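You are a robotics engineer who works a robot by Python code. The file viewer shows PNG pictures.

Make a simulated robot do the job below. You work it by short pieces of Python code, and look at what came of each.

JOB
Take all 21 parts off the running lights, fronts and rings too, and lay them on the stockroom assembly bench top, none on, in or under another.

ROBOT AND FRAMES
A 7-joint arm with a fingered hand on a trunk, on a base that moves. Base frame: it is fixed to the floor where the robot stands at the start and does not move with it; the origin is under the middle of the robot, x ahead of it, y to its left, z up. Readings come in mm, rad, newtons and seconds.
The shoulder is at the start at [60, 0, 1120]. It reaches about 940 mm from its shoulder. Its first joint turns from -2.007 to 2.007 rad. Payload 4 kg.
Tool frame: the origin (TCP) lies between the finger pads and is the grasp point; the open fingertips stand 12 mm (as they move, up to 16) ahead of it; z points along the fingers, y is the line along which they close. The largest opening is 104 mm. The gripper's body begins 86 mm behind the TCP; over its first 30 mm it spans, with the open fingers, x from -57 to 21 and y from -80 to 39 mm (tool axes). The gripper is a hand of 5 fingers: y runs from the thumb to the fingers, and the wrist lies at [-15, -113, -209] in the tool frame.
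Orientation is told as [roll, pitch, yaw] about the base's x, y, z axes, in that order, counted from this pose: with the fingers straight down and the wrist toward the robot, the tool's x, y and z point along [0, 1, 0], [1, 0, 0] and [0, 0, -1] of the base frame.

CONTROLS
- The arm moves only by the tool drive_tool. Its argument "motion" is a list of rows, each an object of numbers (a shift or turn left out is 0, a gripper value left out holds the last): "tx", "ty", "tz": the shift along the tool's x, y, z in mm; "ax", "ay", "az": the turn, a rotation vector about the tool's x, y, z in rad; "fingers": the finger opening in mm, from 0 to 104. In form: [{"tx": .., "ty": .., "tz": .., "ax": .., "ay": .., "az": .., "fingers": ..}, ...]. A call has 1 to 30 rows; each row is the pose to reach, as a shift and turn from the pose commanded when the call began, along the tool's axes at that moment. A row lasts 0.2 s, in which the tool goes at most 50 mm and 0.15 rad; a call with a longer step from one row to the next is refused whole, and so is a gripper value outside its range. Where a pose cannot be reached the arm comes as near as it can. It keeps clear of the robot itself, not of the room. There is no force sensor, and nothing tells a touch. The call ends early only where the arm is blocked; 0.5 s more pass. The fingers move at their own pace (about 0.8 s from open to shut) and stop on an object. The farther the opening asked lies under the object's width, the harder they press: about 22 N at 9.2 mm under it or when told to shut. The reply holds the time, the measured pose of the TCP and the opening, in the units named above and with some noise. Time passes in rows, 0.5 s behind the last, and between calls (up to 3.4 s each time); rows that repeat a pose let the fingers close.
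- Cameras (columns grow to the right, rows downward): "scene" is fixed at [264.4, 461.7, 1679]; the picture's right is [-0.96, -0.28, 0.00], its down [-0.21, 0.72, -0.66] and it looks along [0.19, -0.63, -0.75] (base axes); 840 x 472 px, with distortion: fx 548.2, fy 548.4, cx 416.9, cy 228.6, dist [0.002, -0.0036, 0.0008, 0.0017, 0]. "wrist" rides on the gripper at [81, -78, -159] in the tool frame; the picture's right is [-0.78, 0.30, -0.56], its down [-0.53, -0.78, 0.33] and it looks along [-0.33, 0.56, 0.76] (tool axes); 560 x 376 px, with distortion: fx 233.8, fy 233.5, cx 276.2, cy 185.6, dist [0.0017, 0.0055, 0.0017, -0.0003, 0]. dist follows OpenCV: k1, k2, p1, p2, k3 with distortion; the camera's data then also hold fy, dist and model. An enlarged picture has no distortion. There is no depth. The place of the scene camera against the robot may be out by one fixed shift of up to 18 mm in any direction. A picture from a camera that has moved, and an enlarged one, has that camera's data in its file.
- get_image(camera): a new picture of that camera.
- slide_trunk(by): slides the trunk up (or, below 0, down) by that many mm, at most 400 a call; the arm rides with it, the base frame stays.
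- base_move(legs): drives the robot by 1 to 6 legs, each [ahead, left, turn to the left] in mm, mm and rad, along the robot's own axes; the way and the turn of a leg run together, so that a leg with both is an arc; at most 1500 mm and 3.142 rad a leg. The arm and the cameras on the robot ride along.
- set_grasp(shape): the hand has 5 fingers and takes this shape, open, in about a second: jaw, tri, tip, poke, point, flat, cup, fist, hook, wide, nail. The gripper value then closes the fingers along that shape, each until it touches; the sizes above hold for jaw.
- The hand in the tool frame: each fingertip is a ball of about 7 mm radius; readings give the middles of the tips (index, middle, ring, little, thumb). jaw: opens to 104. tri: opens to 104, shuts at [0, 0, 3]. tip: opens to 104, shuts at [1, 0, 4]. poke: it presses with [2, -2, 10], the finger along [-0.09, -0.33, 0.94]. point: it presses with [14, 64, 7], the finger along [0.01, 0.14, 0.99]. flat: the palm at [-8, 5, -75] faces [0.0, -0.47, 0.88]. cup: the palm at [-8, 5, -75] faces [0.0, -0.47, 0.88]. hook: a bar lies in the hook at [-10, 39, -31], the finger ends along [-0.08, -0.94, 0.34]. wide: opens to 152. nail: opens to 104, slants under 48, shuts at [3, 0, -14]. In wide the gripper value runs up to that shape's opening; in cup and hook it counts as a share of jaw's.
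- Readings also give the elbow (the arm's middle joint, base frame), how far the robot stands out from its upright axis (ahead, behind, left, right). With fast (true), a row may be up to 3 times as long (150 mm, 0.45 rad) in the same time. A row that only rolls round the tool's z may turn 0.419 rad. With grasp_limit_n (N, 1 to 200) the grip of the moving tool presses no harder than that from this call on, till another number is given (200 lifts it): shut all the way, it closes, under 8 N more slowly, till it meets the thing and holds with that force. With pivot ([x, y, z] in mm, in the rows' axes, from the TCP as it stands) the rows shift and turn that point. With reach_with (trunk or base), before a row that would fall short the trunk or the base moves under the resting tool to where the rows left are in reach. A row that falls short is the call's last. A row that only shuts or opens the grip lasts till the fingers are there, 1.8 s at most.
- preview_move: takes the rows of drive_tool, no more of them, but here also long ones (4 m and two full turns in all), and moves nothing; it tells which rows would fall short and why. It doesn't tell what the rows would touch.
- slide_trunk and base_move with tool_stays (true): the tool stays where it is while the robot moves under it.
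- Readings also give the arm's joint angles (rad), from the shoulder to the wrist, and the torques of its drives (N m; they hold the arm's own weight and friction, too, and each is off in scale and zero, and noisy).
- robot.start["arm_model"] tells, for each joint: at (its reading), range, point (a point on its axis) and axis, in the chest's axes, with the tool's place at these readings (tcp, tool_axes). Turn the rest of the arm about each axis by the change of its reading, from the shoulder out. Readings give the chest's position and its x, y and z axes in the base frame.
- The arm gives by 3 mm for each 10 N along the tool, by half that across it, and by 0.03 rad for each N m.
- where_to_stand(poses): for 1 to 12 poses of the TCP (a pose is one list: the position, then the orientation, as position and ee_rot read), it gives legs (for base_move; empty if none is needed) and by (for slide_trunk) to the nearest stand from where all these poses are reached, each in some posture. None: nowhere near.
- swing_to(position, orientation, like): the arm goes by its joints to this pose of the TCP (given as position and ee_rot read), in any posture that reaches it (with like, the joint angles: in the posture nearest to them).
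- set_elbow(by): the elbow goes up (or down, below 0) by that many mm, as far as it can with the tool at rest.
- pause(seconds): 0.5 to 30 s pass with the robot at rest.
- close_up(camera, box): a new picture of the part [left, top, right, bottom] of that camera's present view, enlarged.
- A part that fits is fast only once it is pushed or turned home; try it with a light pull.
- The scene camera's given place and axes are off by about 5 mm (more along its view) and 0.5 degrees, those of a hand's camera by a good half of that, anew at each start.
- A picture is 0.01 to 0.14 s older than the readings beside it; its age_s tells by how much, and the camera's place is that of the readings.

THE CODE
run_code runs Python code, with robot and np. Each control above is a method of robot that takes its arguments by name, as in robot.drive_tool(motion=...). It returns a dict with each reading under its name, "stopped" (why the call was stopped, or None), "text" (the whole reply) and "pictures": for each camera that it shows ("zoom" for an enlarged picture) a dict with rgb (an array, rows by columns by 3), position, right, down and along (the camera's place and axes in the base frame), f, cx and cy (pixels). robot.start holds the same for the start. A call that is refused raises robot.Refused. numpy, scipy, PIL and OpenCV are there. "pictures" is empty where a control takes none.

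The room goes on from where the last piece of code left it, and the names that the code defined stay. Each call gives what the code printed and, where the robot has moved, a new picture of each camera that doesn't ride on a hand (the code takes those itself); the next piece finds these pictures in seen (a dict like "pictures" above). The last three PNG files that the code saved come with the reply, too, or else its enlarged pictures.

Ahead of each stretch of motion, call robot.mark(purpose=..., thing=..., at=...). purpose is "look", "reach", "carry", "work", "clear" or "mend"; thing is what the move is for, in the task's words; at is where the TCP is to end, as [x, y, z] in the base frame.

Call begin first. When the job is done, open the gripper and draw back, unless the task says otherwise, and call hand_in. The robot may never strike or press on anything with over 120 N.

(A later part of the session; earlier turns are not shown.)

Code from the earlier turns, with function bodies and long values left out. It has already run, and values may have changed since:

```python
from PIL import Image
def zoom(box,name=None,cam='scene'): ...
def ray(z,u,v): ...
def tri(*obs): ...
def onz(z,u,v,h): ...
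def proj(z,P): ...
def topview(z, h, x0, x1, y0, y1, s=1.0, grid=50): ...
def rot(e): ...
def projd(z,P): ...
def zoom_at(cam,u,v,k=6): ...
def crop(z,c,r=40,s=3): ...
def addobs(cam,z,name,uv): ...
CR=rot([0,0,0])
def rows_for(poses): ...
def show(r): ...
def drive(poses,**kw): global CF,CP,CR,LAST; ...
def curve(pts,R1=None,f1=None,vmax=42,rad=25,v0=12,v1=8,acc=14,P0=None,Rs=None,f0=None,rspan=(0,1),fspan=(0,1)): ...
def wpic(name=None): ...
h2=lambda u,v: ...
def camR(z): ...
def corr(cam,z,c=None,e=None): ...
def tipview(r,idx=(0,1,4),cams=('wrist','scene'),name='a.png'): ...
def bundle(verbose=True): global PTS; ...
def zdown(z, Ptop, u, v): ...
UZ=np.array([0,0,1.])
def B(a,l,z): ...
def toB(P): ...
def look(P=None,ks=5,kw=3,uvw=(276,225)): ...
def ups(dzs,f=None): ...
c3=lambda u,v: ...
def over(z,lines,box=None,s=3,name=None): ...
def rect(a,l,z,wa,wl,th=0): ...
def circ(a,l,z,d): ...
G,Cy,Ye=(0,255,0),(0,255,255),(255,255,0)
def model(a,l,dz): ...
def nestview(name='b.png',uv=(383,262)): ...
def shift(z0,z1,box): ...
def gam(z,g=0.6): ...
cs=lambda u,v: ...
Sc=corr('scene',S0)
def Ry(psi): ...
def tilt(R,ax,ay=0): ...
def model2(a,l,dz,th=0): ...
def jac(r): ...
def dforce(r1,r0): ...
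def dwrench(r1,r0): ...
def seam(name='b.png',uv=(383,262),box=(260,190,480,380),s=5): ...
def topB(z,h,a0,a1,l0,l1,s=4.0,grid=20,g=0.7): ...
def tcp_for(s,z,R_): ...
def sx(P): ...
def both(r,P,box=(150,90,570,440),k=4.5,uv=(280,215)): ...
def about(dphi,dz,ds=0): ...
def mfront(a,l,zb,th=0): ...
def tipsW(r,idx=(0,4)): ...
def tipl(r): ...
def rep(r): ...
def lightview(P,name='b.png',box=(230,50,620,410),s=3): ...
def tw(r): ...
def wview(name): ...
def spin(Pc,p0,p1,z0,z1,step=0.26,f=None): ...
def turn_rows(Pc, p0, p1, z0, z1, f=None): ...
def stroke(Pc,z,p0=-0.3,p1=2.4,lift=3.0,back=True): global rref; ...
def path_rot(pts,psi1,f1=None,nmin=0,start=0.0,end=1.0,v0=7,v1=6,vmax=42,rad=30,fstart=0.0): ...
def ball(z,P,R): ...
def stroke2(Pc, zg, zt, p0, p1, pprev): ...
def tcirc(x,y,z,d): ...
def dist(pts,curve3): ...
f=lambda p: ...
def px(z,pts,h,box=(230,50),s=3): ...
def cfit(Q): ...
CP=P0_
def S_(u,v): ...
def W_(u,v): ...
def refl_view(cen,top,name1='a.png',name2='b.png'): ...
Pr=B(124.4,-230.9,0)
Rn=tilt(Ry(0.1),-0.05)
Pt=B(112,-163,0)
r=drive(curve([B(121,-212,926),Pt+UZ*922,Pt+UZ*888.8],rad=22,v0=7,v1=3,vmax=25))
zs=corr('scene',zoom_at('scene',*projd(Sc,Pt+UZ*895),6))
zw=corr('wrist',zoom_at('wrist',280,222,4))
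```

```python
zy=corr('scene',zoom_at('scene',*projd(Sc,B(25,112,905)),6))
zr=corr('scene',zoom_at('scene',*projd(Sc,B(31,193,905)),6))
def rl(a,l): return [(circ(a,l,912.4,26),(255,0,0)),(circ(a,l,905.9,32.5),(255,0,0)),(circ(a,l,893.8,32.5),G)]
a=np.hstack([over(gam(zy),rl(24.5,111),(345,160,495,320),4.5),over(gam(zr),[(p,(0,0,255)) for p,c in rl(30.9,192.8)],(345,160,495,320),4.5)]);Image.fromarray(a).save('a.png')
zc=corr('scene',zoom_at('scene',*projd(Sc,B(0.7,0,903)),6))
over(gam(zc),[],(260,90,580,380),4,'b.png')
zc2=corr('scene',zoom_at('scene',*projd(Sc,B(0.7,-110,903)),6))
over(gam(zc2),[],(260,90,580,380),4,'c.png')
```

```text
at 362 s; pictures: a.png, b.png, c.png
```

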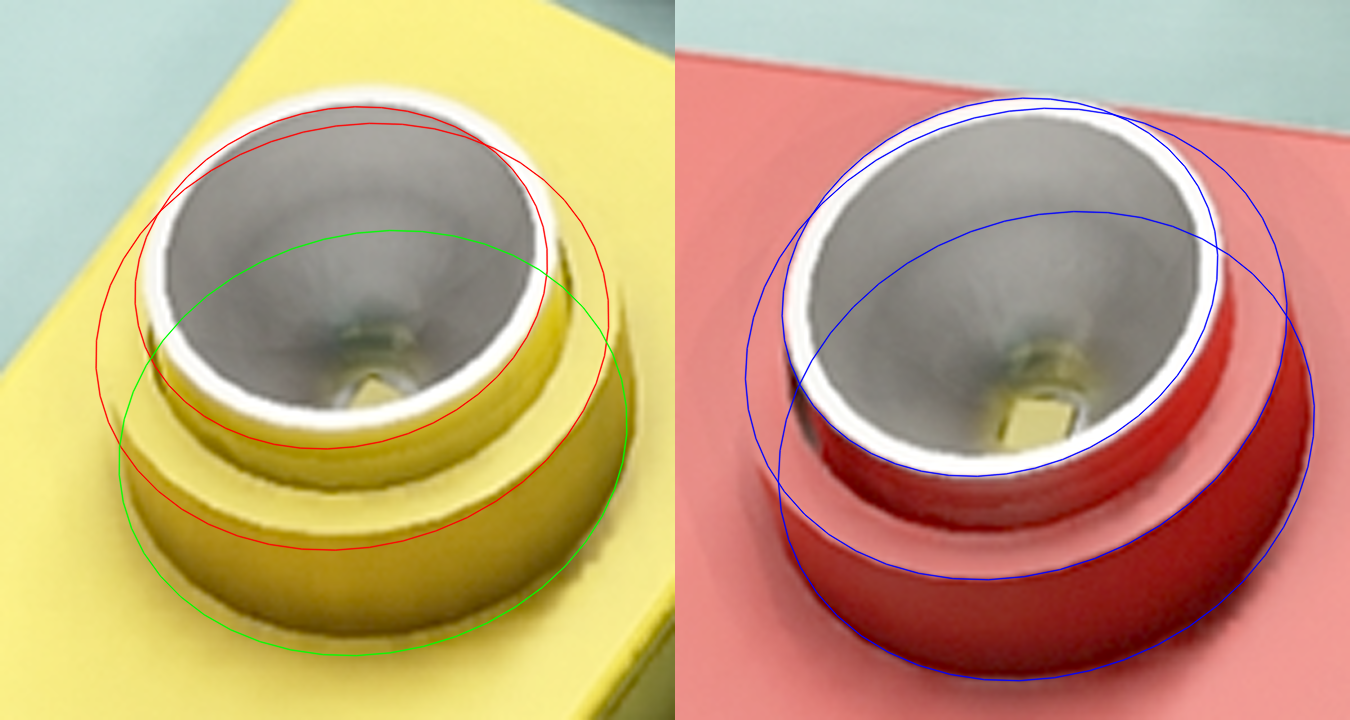

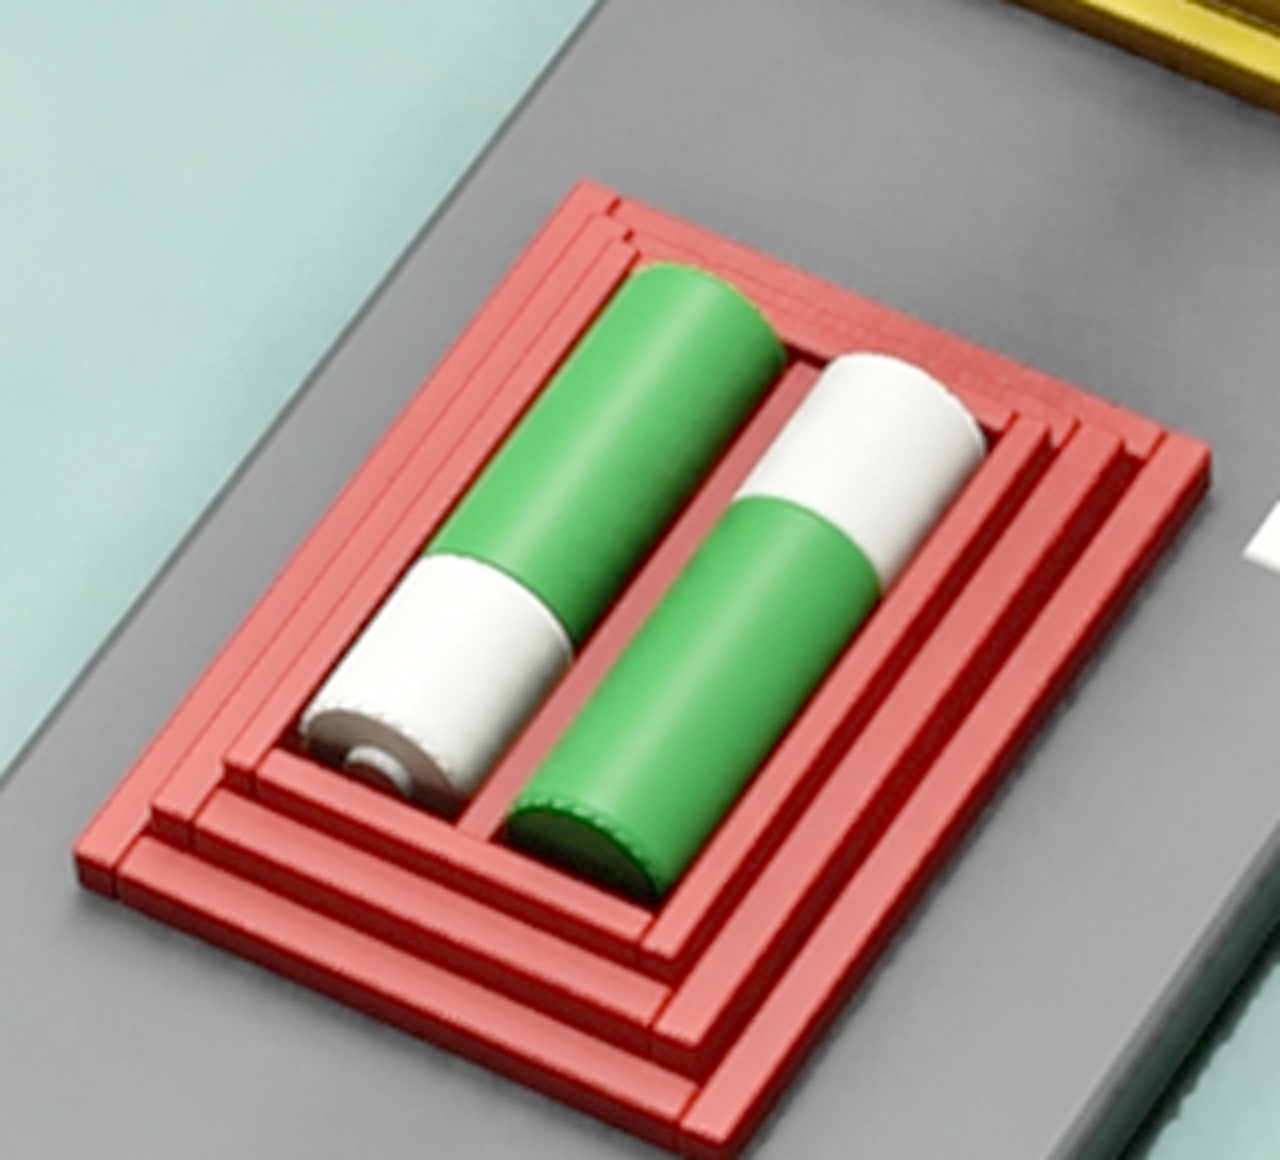

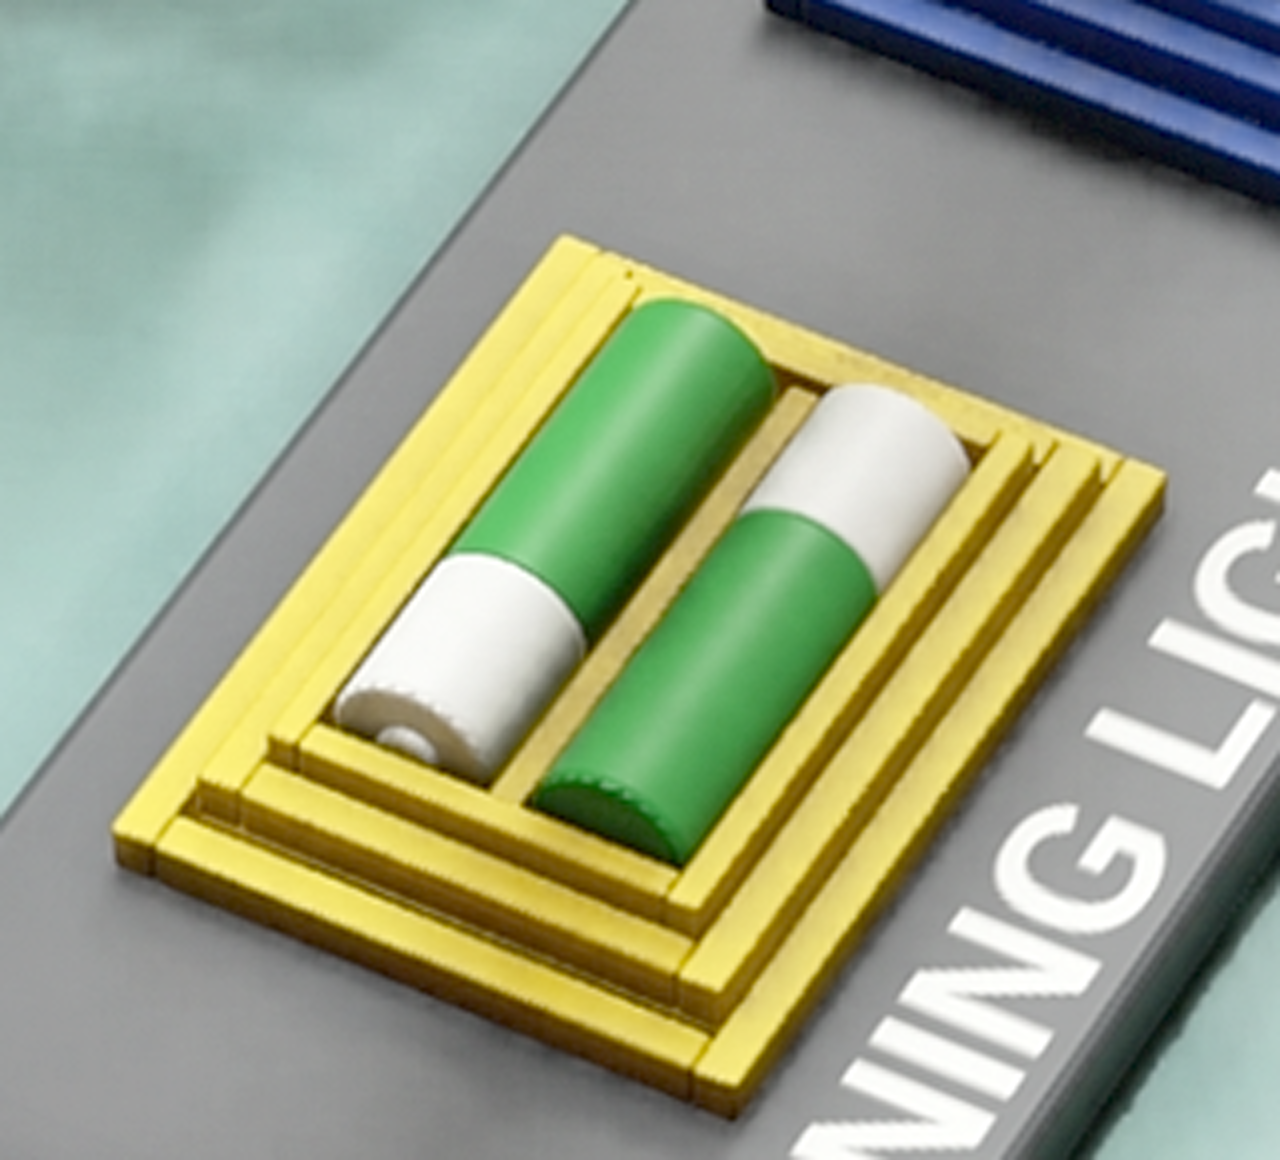

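```python
def cell(a,l0,l1,zc,d=14.3):
    T=np.linspace(0,2*np.pi,49)
    return [([B(a+d/2*np.cos(t),l,zc+d/2*np.sin(t)) for t in T],(0,0,255)) for l in (l0,l1)]
for h in (896,): print(px(zc,[(73,850),(728,1146),(1212,447),(584,177)],h,(260,90),4))
for h in (900.5,901.5): print(px(zc,[(150,803),(700,1047),(1122,436),(597,213)],h,(260,90),4))
for h in (903.5,904.5,905.5): print(px(zc,[(222,757),(682,960),(1050,422),(615,238)],h,(260,90),4))
L=[(rect(0.7,0,901.3,47.5,65),G),(rect(0.7,0,904.5,39.5,57),G),(rect(0.7,0,904.5,33.5,51),G)]+cell(9.9,24.3,-24.8,903)+cell(-8.5,24.8,-24.3,903)
over(gam(zc),L,(260,90,580,380),4,'b.png')
```

```text
[[ 28.92  37.16 896.  ]
 [-28.49  37.35 896.  ]
 [-27.92 -37.57 896.  ]
 [ 28.88 -37.94 896.  ]]
[[ 24.04  33.38 900.5 ]
 [-23.91  33.28 900.5 ]
 [-23.1  -32.11 900.5 ]
 [ 23.97 -32.15 900.5 ]]
[[ 23.57  33.98 901.5 ]
 [-24.32  33.89 901.5 ]
 [-23.51 -31.43 901.5 ]
 [ 23.5  -31.46 901.5 ]]
[[ 20.17  28.96 903.5 ]
 [-19.92  28.87 903.5 ]
 [-18.78 -28.63 903.5 ]
 [ 20.04 -28.58 903.5 ]]
[[ 19.7   29.57 904.5 ]
 [-20.34  29.49 904.5 ]
 [-19.2  -27.94 904.5 ]
 [ 19.57 -27.89 904.5 ]]
[[ 19.23  30.19 905.5 ]
 [-20.75  30.1  905.5 ]
 [-19.62 -27.25 905.5 ]
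 [ 19.1  -27.2  905.5 ]]
at 362 s; pictures: b.png
```

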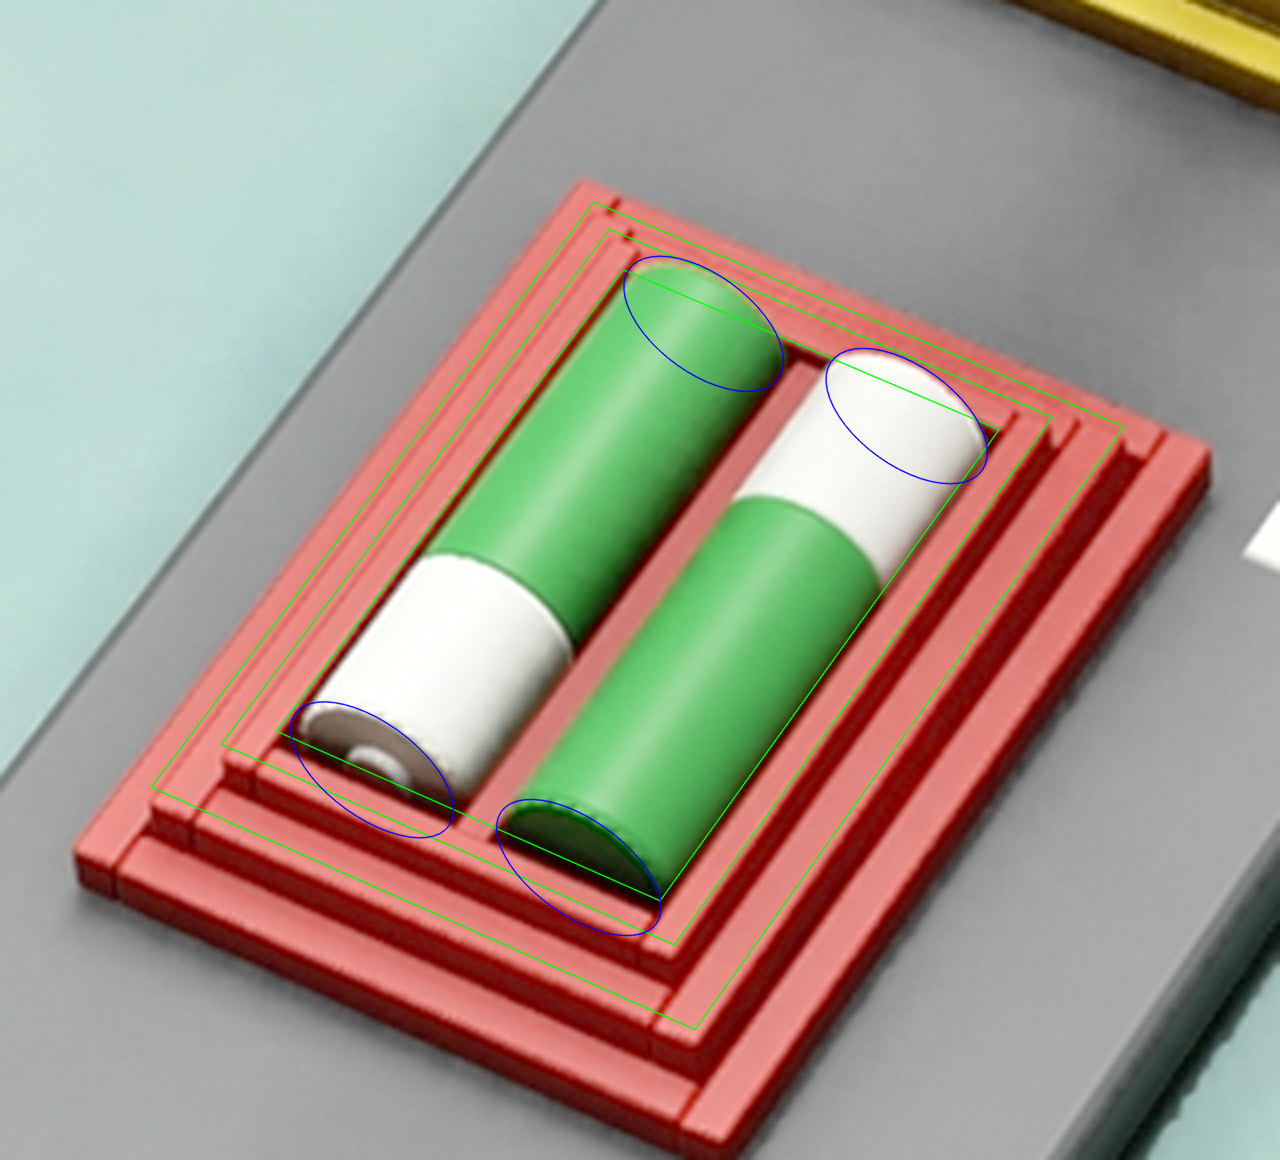

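```python
def RN(psi): return tilt(Ry(psi),-0.05)
def path_n(pts,psi0,psi1,f1=None,**kw):
    # as path_rot, but keeping the small tilt of the nail pinch
    global CR
    keep=CR;CR=Ry(psi0)
    out=path_rot(pts,psi1,f1,**kw);CR=keep
    return [(p,tilt(R,-0.05),f) for p,R,f in out]
robot.mark(purpose='clear',thing='blue reflector',at=list(CP+UZ*25))
r=drive([(CP-UZ*0.6,CR,None),(CP-UZ*0.6,CR,35)])
Pr=B(25.2,109.1,0)
robot.mark(purpose='reach',thing='yellow reflector',at=list(Pr+UZ*903))
r=drive(path_n([Pt+UZ*928,Pr+UZ*930,Pr+UZ*902.6],0.1,0.5,None,start=0.2,end=0.8,v0=10,v1=4,rad=20));print(r['fingertips'])
zs,zw=refl_view((24.6,109.3),912.4)
```

```text
t 363.8 pos [563.4, -280.9, 888.6] rot [0.004, -0.051, -0.104] gap 35.0 stopped None | cmd [ 563.42 -281.36  888.2 ]
t 367.4 pos [535.5, 3.2, 903.0] rot [0.003, -0.048, 0.291] gap 35.0 stopped None | cmd [534.85   2.82 902.6 ]
[[2.7, 24.3, -13.9], [-9.0, -4.4, -47.1], [-25.7, -6.5, -55.9], [-35.8, -8.0, -61.8], [2.0, -26.3, -14.7]]
tips [array([ 45.2, 123.3, 918.1]), array([  1.1,  98.4, 916.4])]
at 367 s; pictures: scene, a.png, b.png
```

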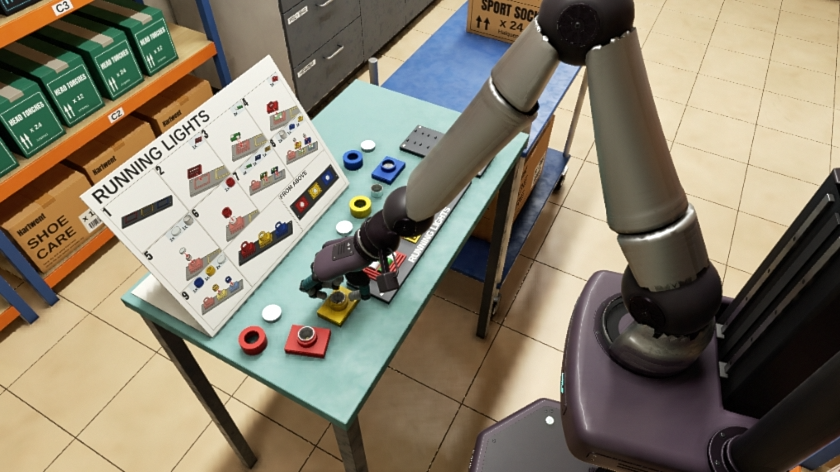

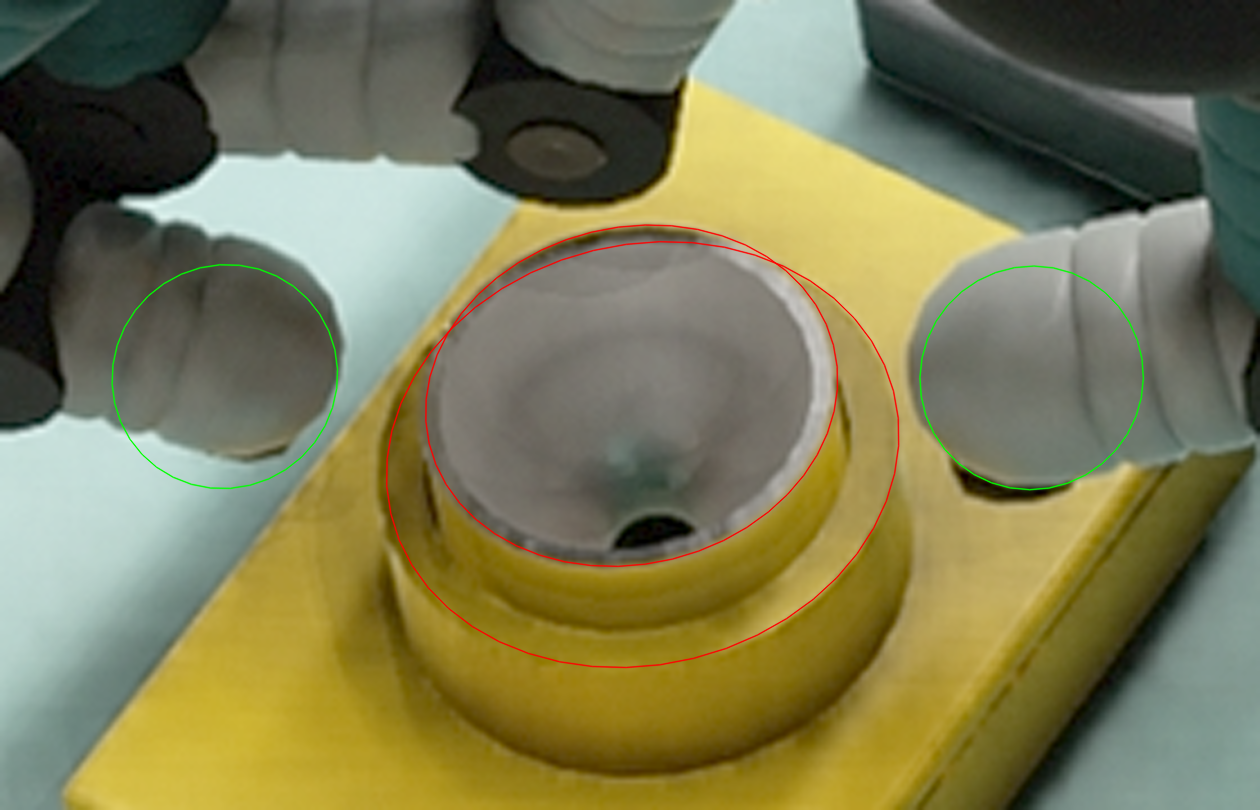

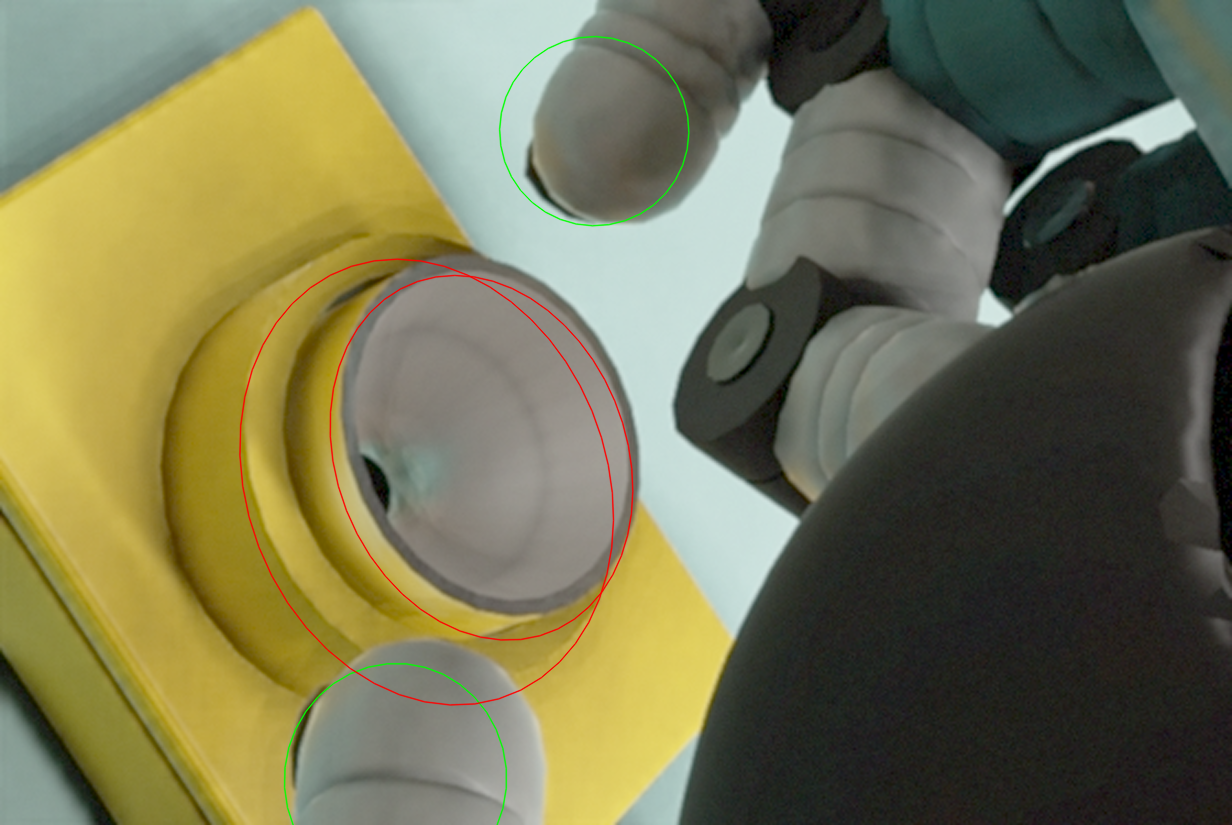

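```python
r=drive([(CP,CR,0)],grasp_limit_n=5);print(r['fingertips'])
d=r['fingertips'][0][1]-r['fingertips'][4][1];print('tips apart',d)
if 16<r['finger_gap']<20.6:
    robot.mark(purpose='carry',thing='yellow reflector',at=list(B(112,15,889)))
    r=drive(ups([3,7,12,17,21]))
zs=corr('scene',zoom_at('scene',*projd(Sc,CP),6))
over(gam(zs),[],(250,70,590,400),3.3,'a.png')
zw=corr('wrist',zoom_at('wrist',280,222,4));over(gam(zw,0.5),[],None,2,'b.png')
```

```text
t 369.0 pos [535.3, 3.7, 903.8] rot [0.003, -0.048, 0.291] gap 18.9 stopped None | cmd [534.85   2.82 902.6 ]
[[3.1, 16.4, -12.9], [-8.7, -3.8, -53.2], [-24.3, -7.5, -60.5], [-36.2, -7.1, -67.2], [2.9, -19.4, -15.1]]
tips apart 35.8
t 370.7 pos [535.1, 3.0, 924.7] rot [0.003, -0.048, 0.291] gap 18.3 stopped None | cmd [534.85   2.82 923.6 ]
at 371 s; pictures: scene, a.png, b.png
```

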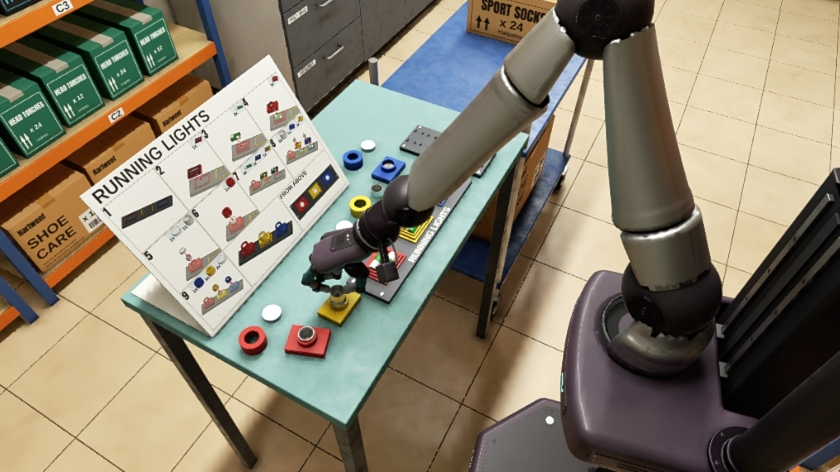

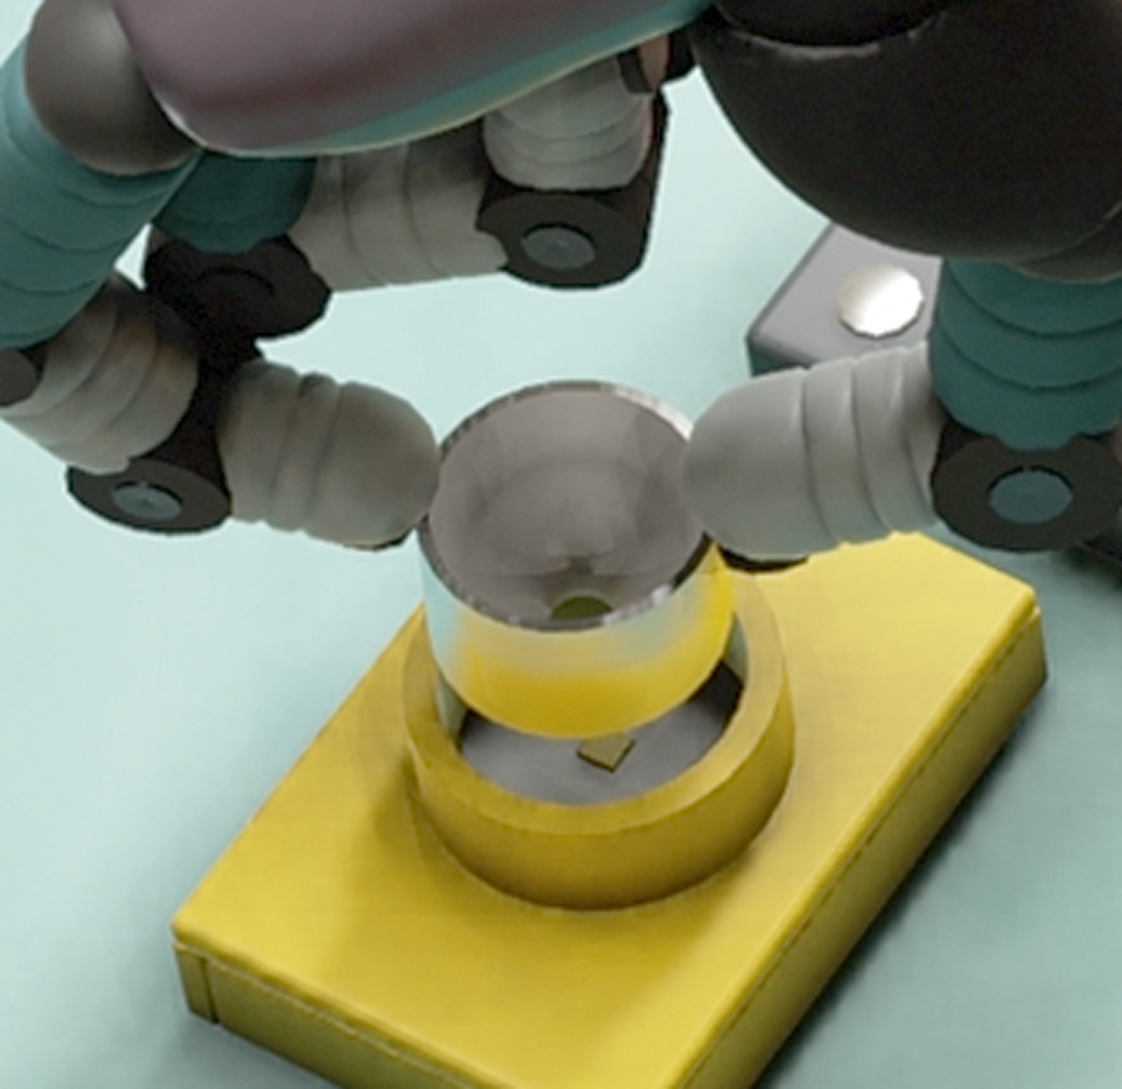

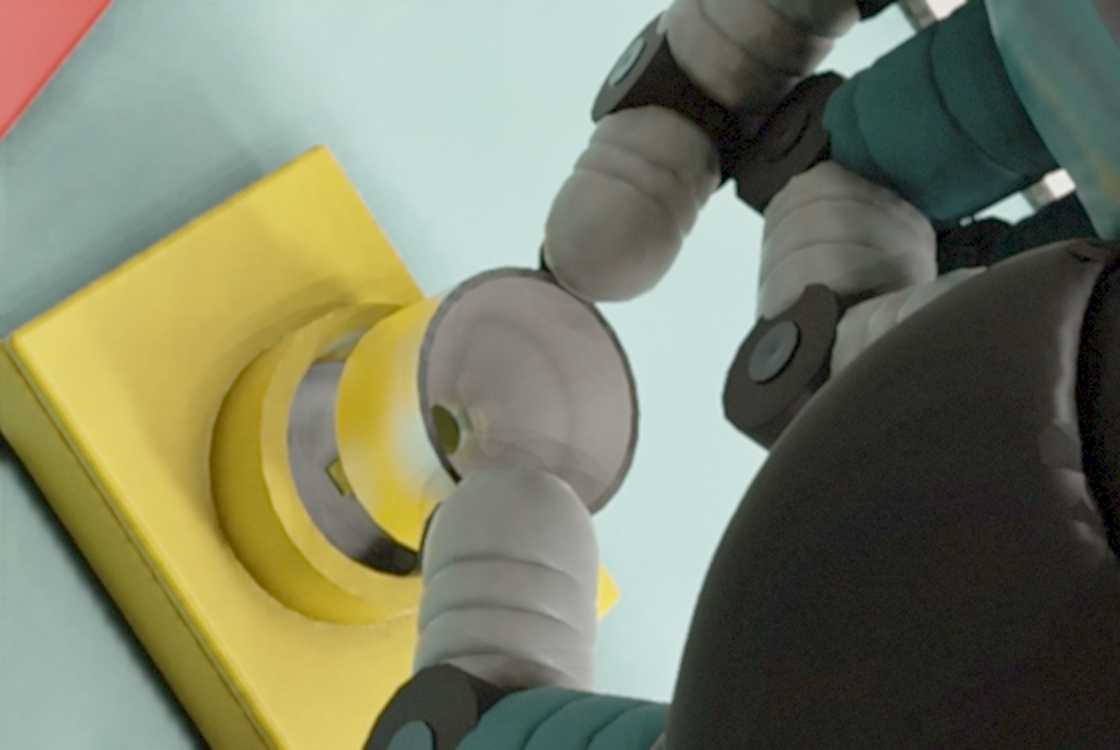

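```python
Pt=B(112,50,0)
r=drive(curve([B(45,95,926),Pt+UZ*922,Pt+UZ*888.5],rad=22,v0=7,v1=3,vmax=28))
zw=corr('wrist',zoom_at('wrist',280,222,4));over(gam(zw,0.5),[],None,2,'c.png')
if r['finger_gap']>15:
    robot.mark(purpose='clear',thing='yellow reflector',at=list(CP+UZ*25))
    r=drive([(CP,CR,35)])
    Pr=B(31.4,192.6,0)
    robot.mark(purpose='reach',thing='red reflector',at=list(Pr+UZ*903))
    r=drive(path_n([Pt+UZ*928,Pr+UZ*930,Pr+UZ*902.6],0.5,0.6,None,start=0.2,end=0.8,v0=10,v1=4,rad=20));print(r['fingertips'])
    zs,zw=refl_view((30.9,192.8),912.4)
```

```text
t 372.7 pos [607.2, -73.2, 889.2] rot [0.003, -0.048, 0.291] gap 18.6 stopped None | cmd [607.53 -72.98 888.5 ]
t 374.6 pos [607.0, -73.1, 889.3] rot [0.003, -0.048, 0.291] gap 34.5 stopped None | cmd [607.53 -72.98 888.5 ]
t 377.7 pos [557.8, 83.5, 903.5] rot [0.002, -0.047, 0.391] gap 34.5 stopped None | cmd [558.2   83.22 902.6 ]
[[2.2, 25.3, -13.2], [-8.0, -3.9, -48.0], [-25.1, -7.5, -55.3], [-36.5, -8.5, -61.5], [1.6, -26.2, -15.4]]
tips [array([ 50.1, 208.5, 917.9]), array([  7.9, 178.9, 917.7])]
at 378 s; pictures: scene, c.png, a.png, b.png
```

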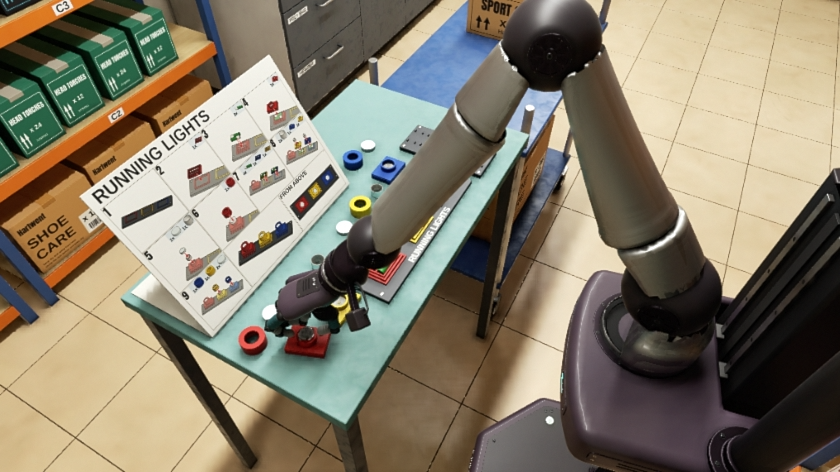

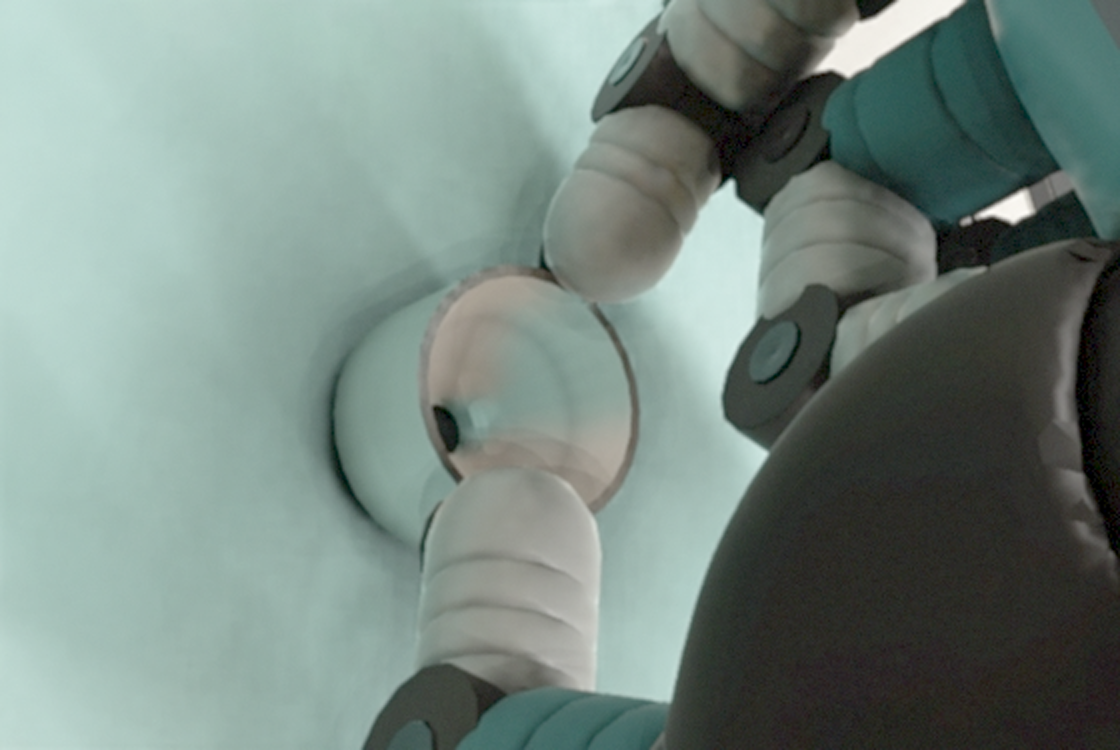

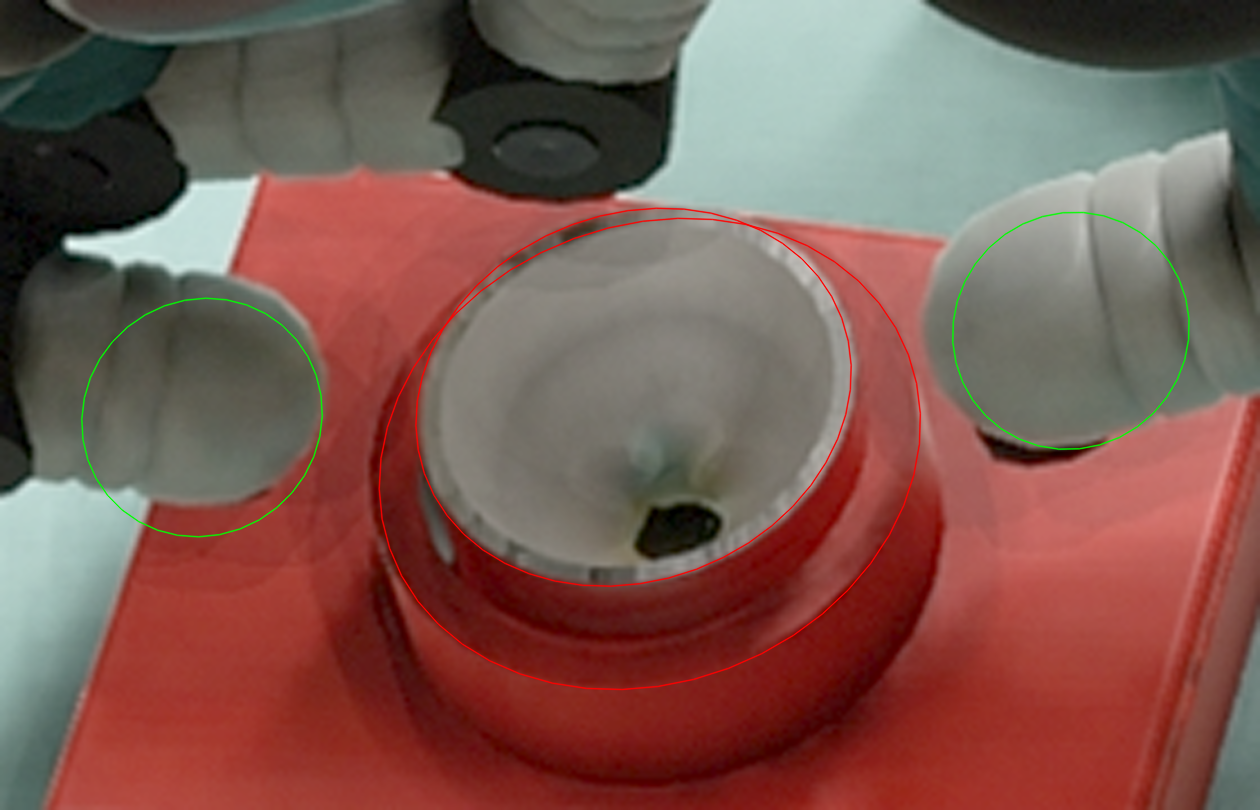

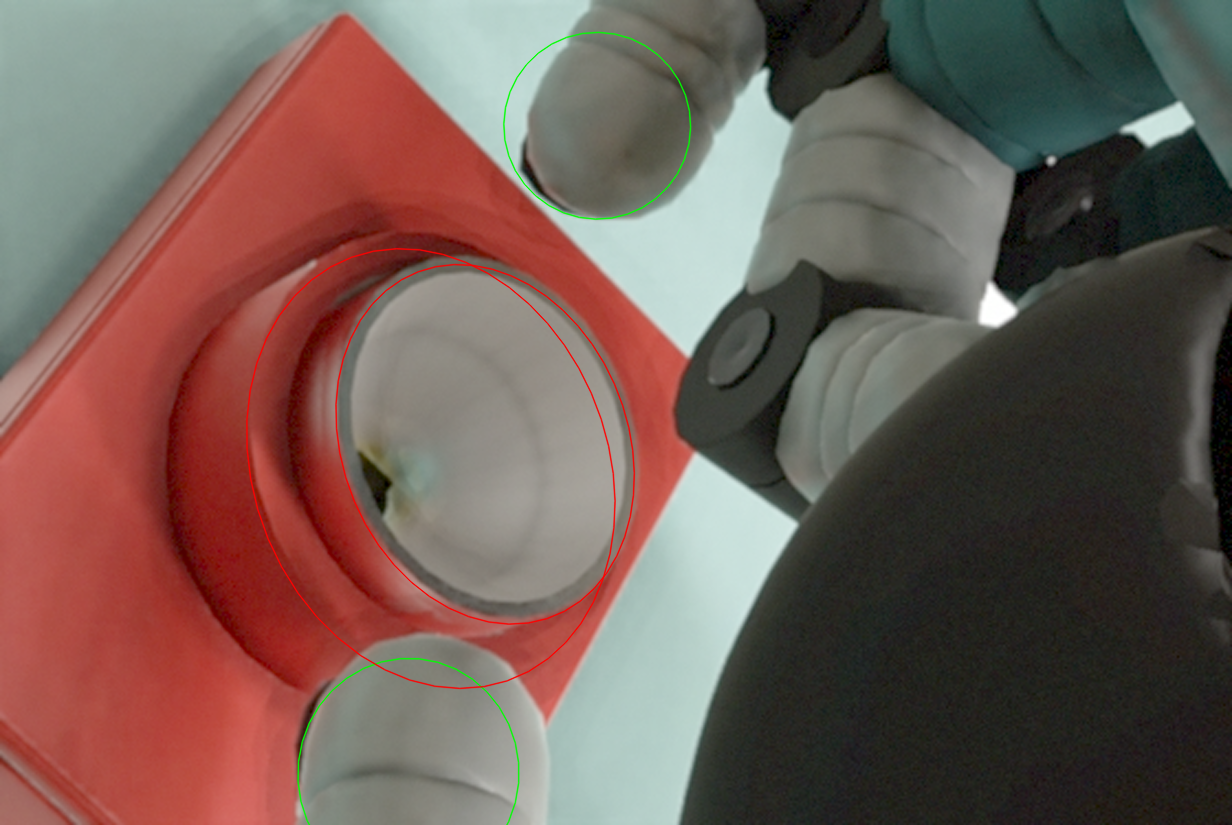

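```python
r=drive([(CP,CR,0)],grasp_limit_n=5);print(r['fingertips'])
if 16<r['finger_gap']<20.6:
    robot.mark(purpose='carry',thing='red reflector',at=list(B(112,118,889)))
    r=drive(ups([3,7,12,17,21]))
zs=corr('scene',zoom_at('scene',*projd(Sc,CP),6))
over(gam(zs),[],(250,70,590,400),3,'a.png')
zw=corr('wrist',zoom_at('wrist',280,222,4));over(gam(zw,0.5),[],None,2,'b.png')
```

```text
t 379.3 pos [557.7, 83.4, 904.0] rot [0.003, -0.047, 0.391] gap 18.5 stopped None | cmd [558.2   83.22 902.6 ]
[[2.6, 16.3, -12.4], [-8.5, -4.4, -53.5], [-24.0, -6.9, -60.7], [-35.3, -7.9, -67.0], [3.2, -19.1, -14.3]]
t 380.8 pos [559.1, 83.5, 924.2] rot [0.002, -0.047, 0.391] gap 18.2 stopped None | cmd [558.2   83.22 923.6 ]
at 381 s; pictures: scene, a.png, b.png
```

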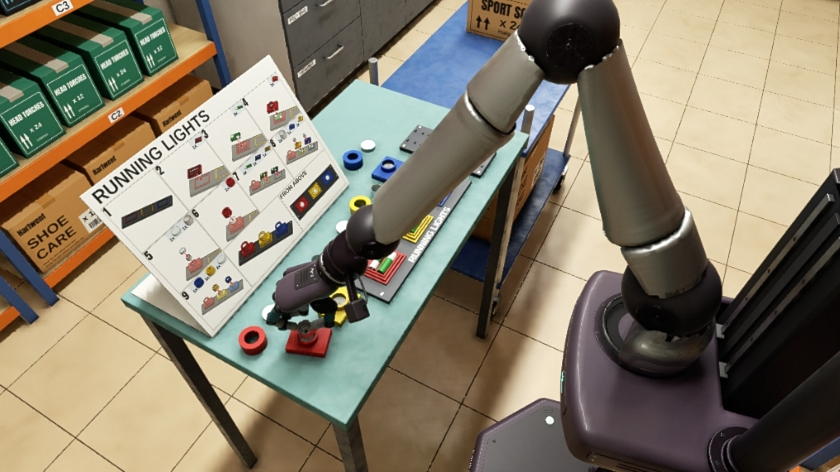

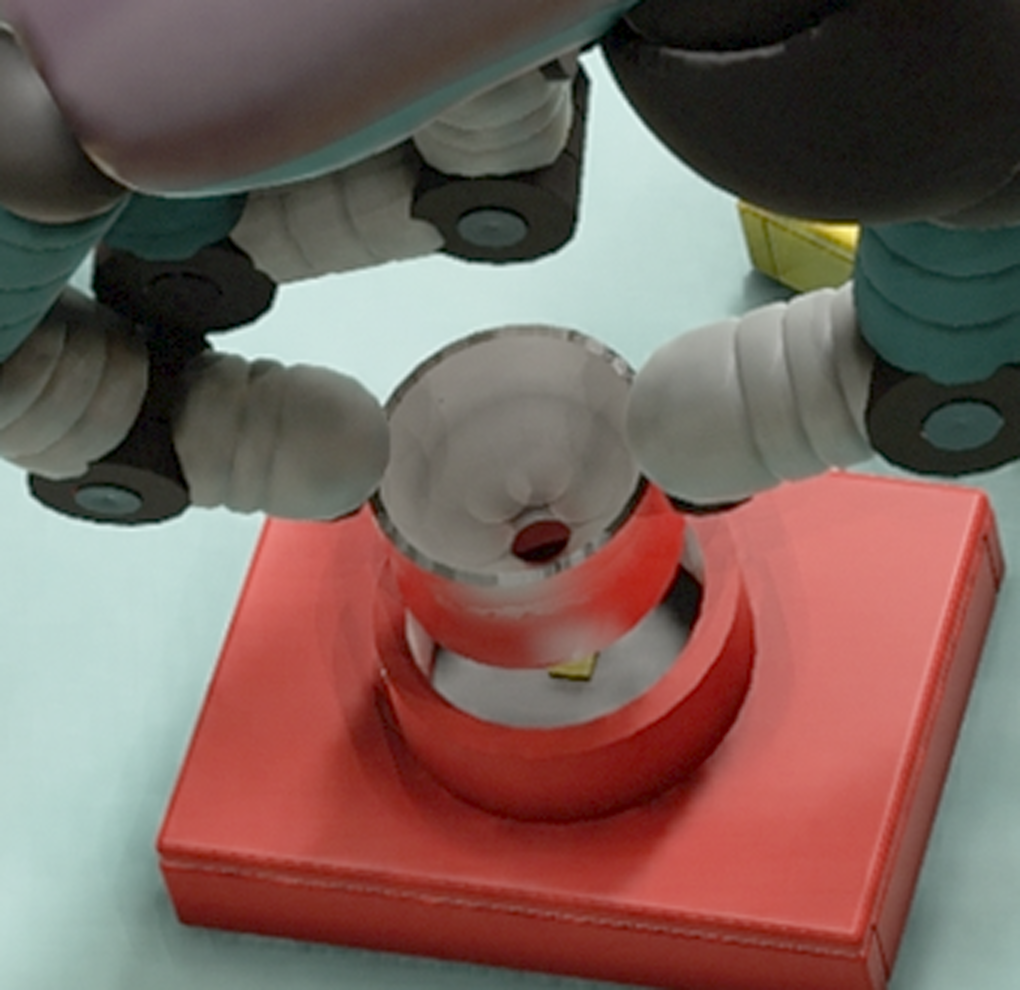

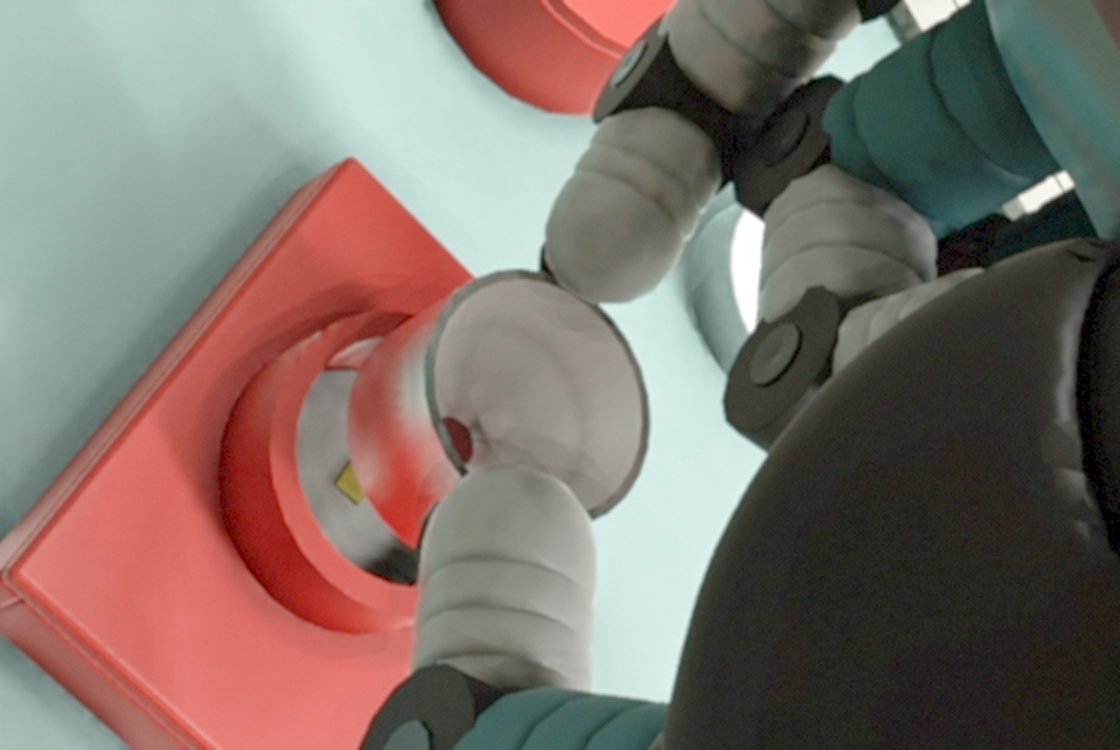

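```python
Pt=B(112,118,0)
r=drive(curve([B(50,175,926),Pt+UZ*922,Pt+UZ*888.5],rad=22,v0=7,v1=3,vmax=28))
if r['finger_gap']>15:
    robot.mark(purpose='clear',thing='red reflector',at=list(CP+UZ*25))
    r=drive([(CP,CR,35)])
    Pc_=B(10.5,0,0)
    robot.mark(purpose='reach',thing='red cell 1',at=list(Pc_+UZ*900))
    r=drive(path_n([Pt+UZ*932,B(50,50,936),Pc_+UZ*932,Pc_+UZ*924],0.6,np.pi/2,52,start=0.2,end=0.9,v0=10,v1=6,rad=20,fstart=0.45));print(r['fingertips'])
    w,s=look(kw=3,ks=6)
```

```text
t 382.8 pos [621.0, -6.9, 888.5] rot [0.003, -0.047, 0.391] gap 18.2 stopped None | cmd [621.61  -6.45 888.5 ]
t 384.1 pos [620.9, -6.8, 888.0] rot [0.003, -0.047, 0.391] gap 35.1 stopped None | cmd [621.61  -6.45 888.5 ]
t 387.7 pos [497.9, -100.3, 924.6] rot [0.0, -0.05, 1.363] gap 51.7 stopped None | cmd [ 497.87 -100.87  924.  ]
[[1.3, 32.9, -11.1], [-8.5, -4.0, -48.4], [-25.4, -7.2, -55.0], [-36.1, -8.7, -61.9], [1.2, -35.0, -11.9]]
at 388 s; pictures: scene, a.png, b.png
```

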